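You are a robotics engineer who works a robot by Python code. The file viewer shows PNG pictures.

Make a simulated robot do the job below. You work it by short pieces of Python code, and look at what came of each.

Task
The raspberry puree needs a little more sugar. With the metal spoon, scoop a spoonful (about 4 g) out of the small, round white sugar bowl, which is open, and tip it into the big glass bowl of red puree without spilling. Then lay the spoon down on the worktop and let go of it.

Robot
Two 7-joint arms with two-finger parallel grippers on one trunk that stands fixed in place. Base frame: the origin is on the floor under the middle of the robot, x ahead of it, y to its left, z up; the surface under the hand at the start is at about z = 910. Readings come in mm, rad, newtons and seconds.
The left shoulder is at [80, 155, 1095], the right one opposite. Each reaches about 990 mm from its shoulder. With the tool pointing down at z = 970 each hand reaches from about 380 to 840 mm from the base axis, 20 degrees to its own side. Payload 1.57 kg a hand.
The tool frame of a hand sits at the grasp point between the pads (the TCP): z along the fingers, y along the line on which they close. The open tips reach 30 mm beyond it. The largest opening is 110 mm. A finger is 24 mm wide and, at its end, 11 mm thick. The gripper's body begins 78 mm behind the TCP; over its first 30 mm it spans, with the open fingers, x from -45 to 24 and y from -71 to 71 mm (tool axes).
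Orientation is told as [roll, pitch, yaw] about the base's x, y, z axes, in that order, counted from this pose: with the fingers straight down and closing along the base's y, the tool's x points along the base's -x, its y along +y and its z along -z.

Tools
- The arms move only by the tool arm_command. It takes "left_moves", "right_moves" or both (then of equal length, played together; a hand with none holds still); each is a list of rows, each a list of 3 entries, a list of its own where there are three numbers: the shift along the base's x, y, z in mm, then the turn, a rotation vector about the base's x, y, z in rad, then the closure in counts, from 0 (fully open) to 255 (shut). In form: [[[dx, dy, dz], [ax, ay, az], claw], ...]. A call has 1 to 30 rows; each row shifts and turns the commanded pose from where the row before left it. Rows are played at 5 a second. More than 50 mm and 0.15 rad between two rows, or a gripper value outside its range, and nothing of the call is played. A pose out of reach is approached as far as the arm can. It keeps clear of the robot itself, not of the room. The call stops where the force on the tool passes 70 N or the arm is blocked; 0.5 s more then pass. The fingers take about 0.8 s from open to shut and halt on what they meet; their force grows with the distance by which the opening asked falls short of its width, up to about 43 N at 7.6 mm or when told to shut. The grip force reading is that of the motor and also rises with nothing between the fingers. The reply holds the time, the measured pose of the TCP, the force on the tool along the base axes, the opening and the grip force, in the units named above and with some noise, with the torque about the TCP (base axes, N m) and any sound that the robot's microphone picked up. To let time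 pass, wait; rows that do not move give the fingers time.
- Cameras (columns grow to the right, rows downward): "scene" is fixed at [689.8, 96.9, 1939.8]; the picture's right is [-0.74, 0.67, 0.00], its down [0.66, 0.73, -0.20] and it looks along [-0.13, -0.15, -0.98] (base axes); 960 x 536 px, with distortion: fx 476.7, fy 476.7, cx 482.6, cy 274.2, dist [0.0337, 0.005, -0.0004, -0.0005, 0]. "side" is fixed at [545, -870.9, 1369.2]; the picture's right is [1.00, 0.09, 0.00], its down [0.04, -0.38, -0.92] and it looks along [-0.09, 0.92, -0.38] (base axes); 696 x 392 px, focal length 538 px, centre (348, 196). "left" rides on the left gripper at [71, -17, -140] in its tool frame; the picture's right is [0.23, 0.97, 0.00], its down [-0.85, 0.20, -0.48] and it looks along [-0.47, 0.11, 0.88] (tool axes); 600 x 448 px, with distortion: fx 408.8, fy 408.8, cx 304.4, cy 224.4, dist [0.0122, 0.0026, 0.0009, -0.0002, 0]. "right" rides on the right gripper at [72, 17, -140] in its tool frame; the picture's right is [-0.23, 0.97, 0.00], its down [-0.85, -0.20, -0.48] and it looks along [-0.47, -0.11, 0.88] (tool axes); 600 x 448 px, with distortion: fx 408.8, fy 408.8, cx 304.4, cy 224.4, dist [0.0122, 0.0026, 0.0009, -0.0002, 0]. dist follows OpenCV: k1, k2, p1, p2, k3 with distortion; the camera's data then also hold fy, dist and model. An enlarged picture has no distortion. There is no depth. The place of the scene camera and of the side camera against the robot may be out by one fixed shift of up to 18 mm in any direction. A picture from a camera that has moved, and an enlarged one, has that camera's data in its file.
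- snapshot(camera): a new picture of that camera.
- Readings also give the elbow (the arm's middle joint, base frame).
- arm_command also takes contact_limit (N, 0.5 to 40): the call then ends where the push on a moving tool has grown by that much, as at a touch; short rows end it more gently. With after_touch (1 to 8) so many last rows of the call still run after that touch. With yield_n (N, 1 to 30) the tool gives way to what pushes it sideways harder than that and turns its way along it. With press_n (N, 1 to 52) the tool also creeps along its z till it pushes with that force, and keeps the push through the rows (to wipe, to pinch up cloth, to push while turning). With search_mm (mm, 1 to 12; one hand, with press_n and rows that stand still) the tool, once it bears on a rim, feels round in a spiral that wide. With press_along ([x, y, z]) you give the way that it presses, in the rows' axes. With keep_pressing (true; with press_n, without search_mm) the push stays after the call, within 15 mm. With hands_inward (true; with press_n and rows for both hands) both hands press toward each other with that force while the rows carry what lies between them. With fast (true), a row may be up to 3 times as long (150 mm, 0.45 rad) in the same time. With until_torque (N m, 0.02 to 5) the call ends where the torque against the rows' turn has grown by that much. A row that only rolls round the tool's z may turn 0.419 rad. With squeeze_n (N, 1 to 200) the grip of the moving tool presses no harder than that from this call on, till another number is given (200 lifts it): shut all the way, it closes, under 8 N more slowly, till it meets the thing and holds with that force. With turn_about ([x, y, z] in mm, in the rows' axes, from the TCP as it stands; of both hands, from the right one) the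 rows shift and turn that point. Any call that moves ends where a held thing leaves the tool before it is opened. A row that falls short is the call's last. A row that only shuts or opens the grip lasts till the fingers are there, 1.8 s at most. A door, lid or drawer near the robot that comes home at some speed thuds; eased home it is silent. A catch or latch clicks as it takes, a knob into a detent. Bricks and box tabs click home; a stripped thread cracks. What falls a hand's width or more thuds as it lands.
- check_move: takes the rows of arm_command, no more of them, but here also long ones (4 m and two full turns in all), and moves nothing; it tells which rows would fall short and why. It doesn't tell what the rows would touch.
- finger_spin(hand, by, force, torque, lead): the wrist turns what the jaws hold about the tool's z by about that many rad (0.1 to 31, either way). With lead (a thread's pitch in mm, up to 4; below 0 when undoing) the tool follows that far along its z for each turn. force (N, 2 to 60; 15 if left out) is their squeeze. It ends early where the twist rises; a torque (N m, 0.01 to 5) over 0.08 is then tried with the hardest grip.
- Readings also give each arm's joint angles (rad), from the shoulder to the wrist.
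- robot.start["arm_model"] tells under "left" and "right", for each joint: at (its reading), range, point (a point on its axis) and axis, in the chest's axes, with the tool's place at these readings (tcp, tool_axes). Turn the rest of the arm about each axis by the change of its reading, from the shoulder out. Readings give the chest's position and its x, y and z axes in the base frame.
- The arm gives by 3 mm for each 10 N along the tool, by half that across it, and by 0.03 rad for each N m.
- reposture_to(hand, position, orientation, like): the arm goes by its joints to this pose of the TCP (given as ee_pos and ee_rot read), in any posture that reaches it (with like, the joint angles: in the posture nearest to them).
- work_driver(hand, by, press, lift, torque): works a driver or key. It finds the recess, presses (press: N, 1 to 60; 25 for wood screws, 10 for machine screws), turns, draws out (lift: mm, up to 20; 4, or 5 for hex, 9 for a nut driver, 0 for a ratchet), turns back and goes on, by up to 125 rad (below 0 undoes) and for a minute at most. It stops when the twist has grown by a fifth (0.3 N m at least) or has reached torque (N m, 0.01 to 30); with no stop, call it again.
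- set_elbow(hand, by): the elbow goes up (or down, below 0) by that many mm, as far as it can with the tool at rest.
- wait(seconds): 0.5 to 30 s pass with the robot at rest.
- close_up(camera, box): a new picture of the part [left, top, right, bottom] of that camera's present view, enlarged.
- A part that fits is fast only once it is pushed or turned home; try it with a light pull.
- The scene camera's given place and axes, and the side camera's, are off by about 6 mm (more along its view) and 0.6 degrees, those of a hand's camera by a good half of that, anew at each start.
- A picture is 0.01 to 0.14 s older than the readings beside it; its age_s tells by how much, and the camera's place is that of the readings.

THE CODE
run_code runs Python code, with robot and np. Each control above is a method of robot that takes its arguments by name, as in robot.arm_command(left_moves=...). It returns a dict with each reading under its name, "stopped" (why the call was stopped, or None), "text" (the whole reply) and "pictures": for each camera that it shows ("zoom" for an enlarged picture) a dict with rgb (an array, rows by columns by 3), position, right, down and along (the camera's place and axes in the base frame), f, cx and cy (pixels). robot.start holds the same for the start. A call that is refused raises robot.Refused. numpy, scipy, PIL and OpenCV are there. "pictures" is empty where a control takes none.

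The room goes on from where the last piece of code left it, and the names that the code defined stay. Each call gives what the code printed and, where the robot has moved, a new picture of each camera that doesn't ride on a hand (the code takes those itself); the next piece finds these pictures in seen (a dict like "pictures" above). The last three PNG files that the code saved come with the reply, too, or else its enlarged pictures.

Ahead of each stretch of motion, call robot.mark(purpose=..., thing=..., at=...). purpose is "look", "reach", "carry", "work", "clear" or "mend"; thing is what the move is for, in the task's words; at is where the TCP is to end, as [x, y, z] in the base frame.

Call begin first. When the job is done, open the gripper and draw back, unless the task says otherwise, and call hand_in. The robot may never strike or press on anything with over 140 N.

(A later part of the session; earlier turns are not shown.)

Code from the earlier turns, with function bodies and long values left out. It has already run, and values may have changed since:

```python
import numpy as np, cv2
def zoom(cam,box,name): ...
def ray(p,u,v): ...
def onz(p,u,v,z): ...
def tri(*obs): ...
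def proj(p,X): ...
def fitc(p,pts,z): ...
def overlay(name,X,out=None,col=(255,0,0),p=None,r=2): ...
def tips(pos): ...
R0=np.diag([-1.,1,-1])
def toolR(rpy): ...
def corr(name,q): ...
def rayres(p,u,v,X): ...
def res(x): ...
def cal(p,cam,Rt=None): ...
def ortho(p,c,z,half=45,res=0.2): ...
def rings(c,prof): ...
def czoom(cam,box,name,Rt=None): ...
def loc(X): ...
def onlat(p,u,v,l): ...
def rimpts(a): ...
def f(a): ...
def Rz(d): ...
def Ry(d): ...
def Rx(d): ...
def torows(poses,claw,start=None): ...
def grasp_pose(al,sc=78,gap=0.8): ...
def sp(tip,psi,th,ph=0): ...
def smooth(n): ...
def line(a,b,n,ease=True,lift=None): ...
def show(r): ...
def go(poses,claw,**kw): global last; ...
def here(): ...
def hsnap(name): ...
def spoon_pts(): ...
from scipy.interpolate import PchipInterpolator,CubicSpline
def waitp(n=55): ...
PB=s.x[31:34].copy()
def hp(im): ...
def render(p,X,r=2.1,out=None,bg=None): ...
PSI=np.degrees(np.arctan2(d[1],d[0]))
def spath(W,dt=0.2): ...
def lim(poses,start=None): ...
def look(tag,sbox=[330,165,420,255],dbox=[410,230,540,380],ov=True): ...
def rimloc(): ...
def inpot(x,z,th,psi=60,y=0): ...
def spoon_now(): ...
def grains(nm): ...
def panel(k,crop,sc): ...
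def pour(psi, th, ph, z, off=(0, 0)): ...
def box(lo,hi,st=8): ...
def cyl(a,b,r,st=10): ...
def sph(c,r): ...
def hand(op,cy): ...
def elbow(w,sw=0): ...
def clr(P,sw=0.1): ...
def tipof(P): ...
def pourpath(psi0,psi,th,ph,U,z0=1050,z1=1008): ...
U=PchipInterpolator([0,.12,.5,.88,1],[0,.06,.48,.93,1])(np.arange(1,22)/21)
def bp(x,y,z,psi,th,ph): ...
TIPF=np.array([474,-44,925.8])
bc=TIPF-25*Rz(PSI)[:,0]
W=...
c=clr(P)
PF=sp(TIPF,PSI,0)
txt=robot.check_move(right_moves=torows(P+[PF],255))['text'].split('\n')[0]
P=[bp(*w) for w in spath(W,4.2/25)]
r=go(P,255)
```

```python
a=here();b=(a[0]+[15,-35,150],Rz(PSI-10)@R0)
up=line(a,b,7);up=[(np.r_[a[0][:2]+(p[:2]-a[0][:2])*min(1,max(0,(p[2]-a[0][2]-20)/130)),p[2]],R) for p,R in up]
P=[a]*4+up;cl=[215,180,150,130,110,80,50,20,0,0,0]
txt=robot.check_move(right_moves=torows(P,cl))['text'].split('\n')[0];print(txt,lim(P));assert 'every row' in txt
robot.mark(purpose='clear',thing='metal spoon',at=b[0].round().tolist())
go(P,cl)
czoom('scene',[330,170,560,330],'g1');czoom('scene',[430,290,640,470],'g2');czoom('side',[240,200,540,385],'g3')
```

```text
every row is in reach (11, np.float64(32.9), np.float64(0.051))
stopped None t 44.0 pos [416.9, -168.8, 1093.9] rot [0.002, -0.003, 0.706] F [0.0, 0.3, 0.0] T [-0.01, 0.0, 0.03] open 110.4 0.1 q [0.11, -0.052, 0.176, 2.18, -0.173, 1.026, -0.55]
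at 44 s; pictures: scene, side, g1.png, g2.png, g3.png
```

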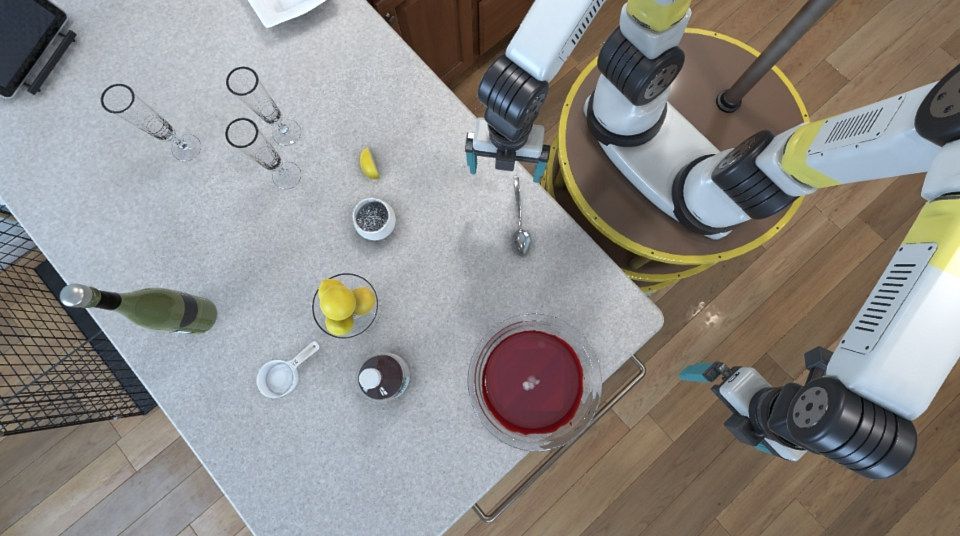

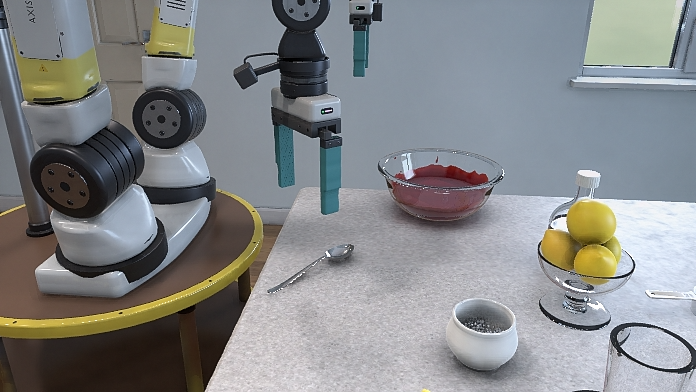

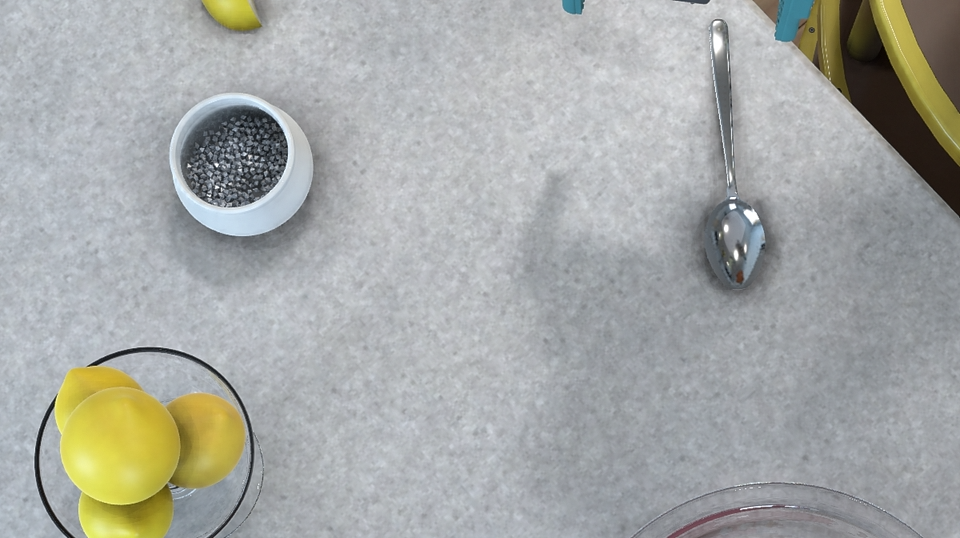

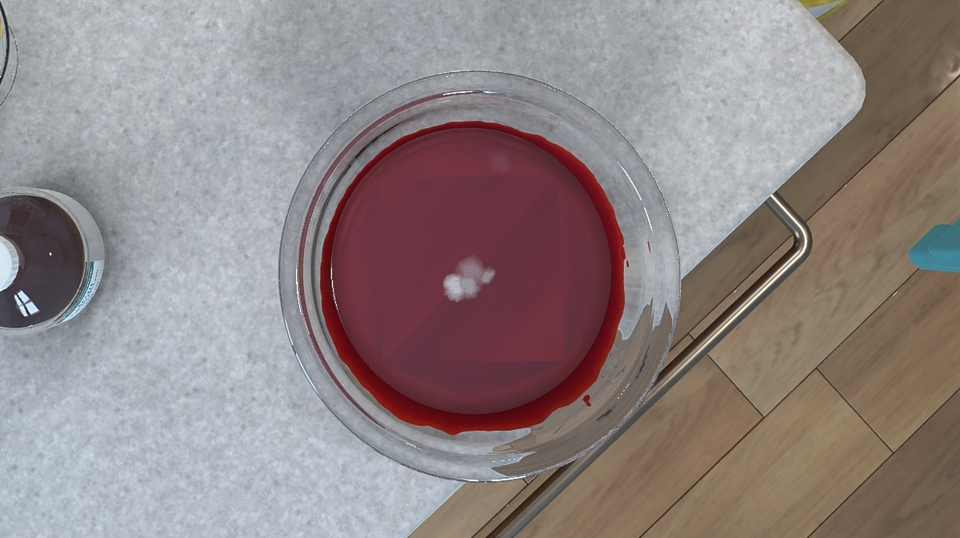

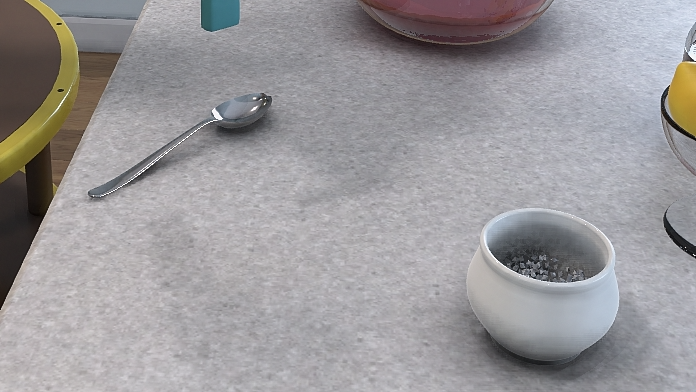

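Request:
hand_in()

```text
Handed in.
```

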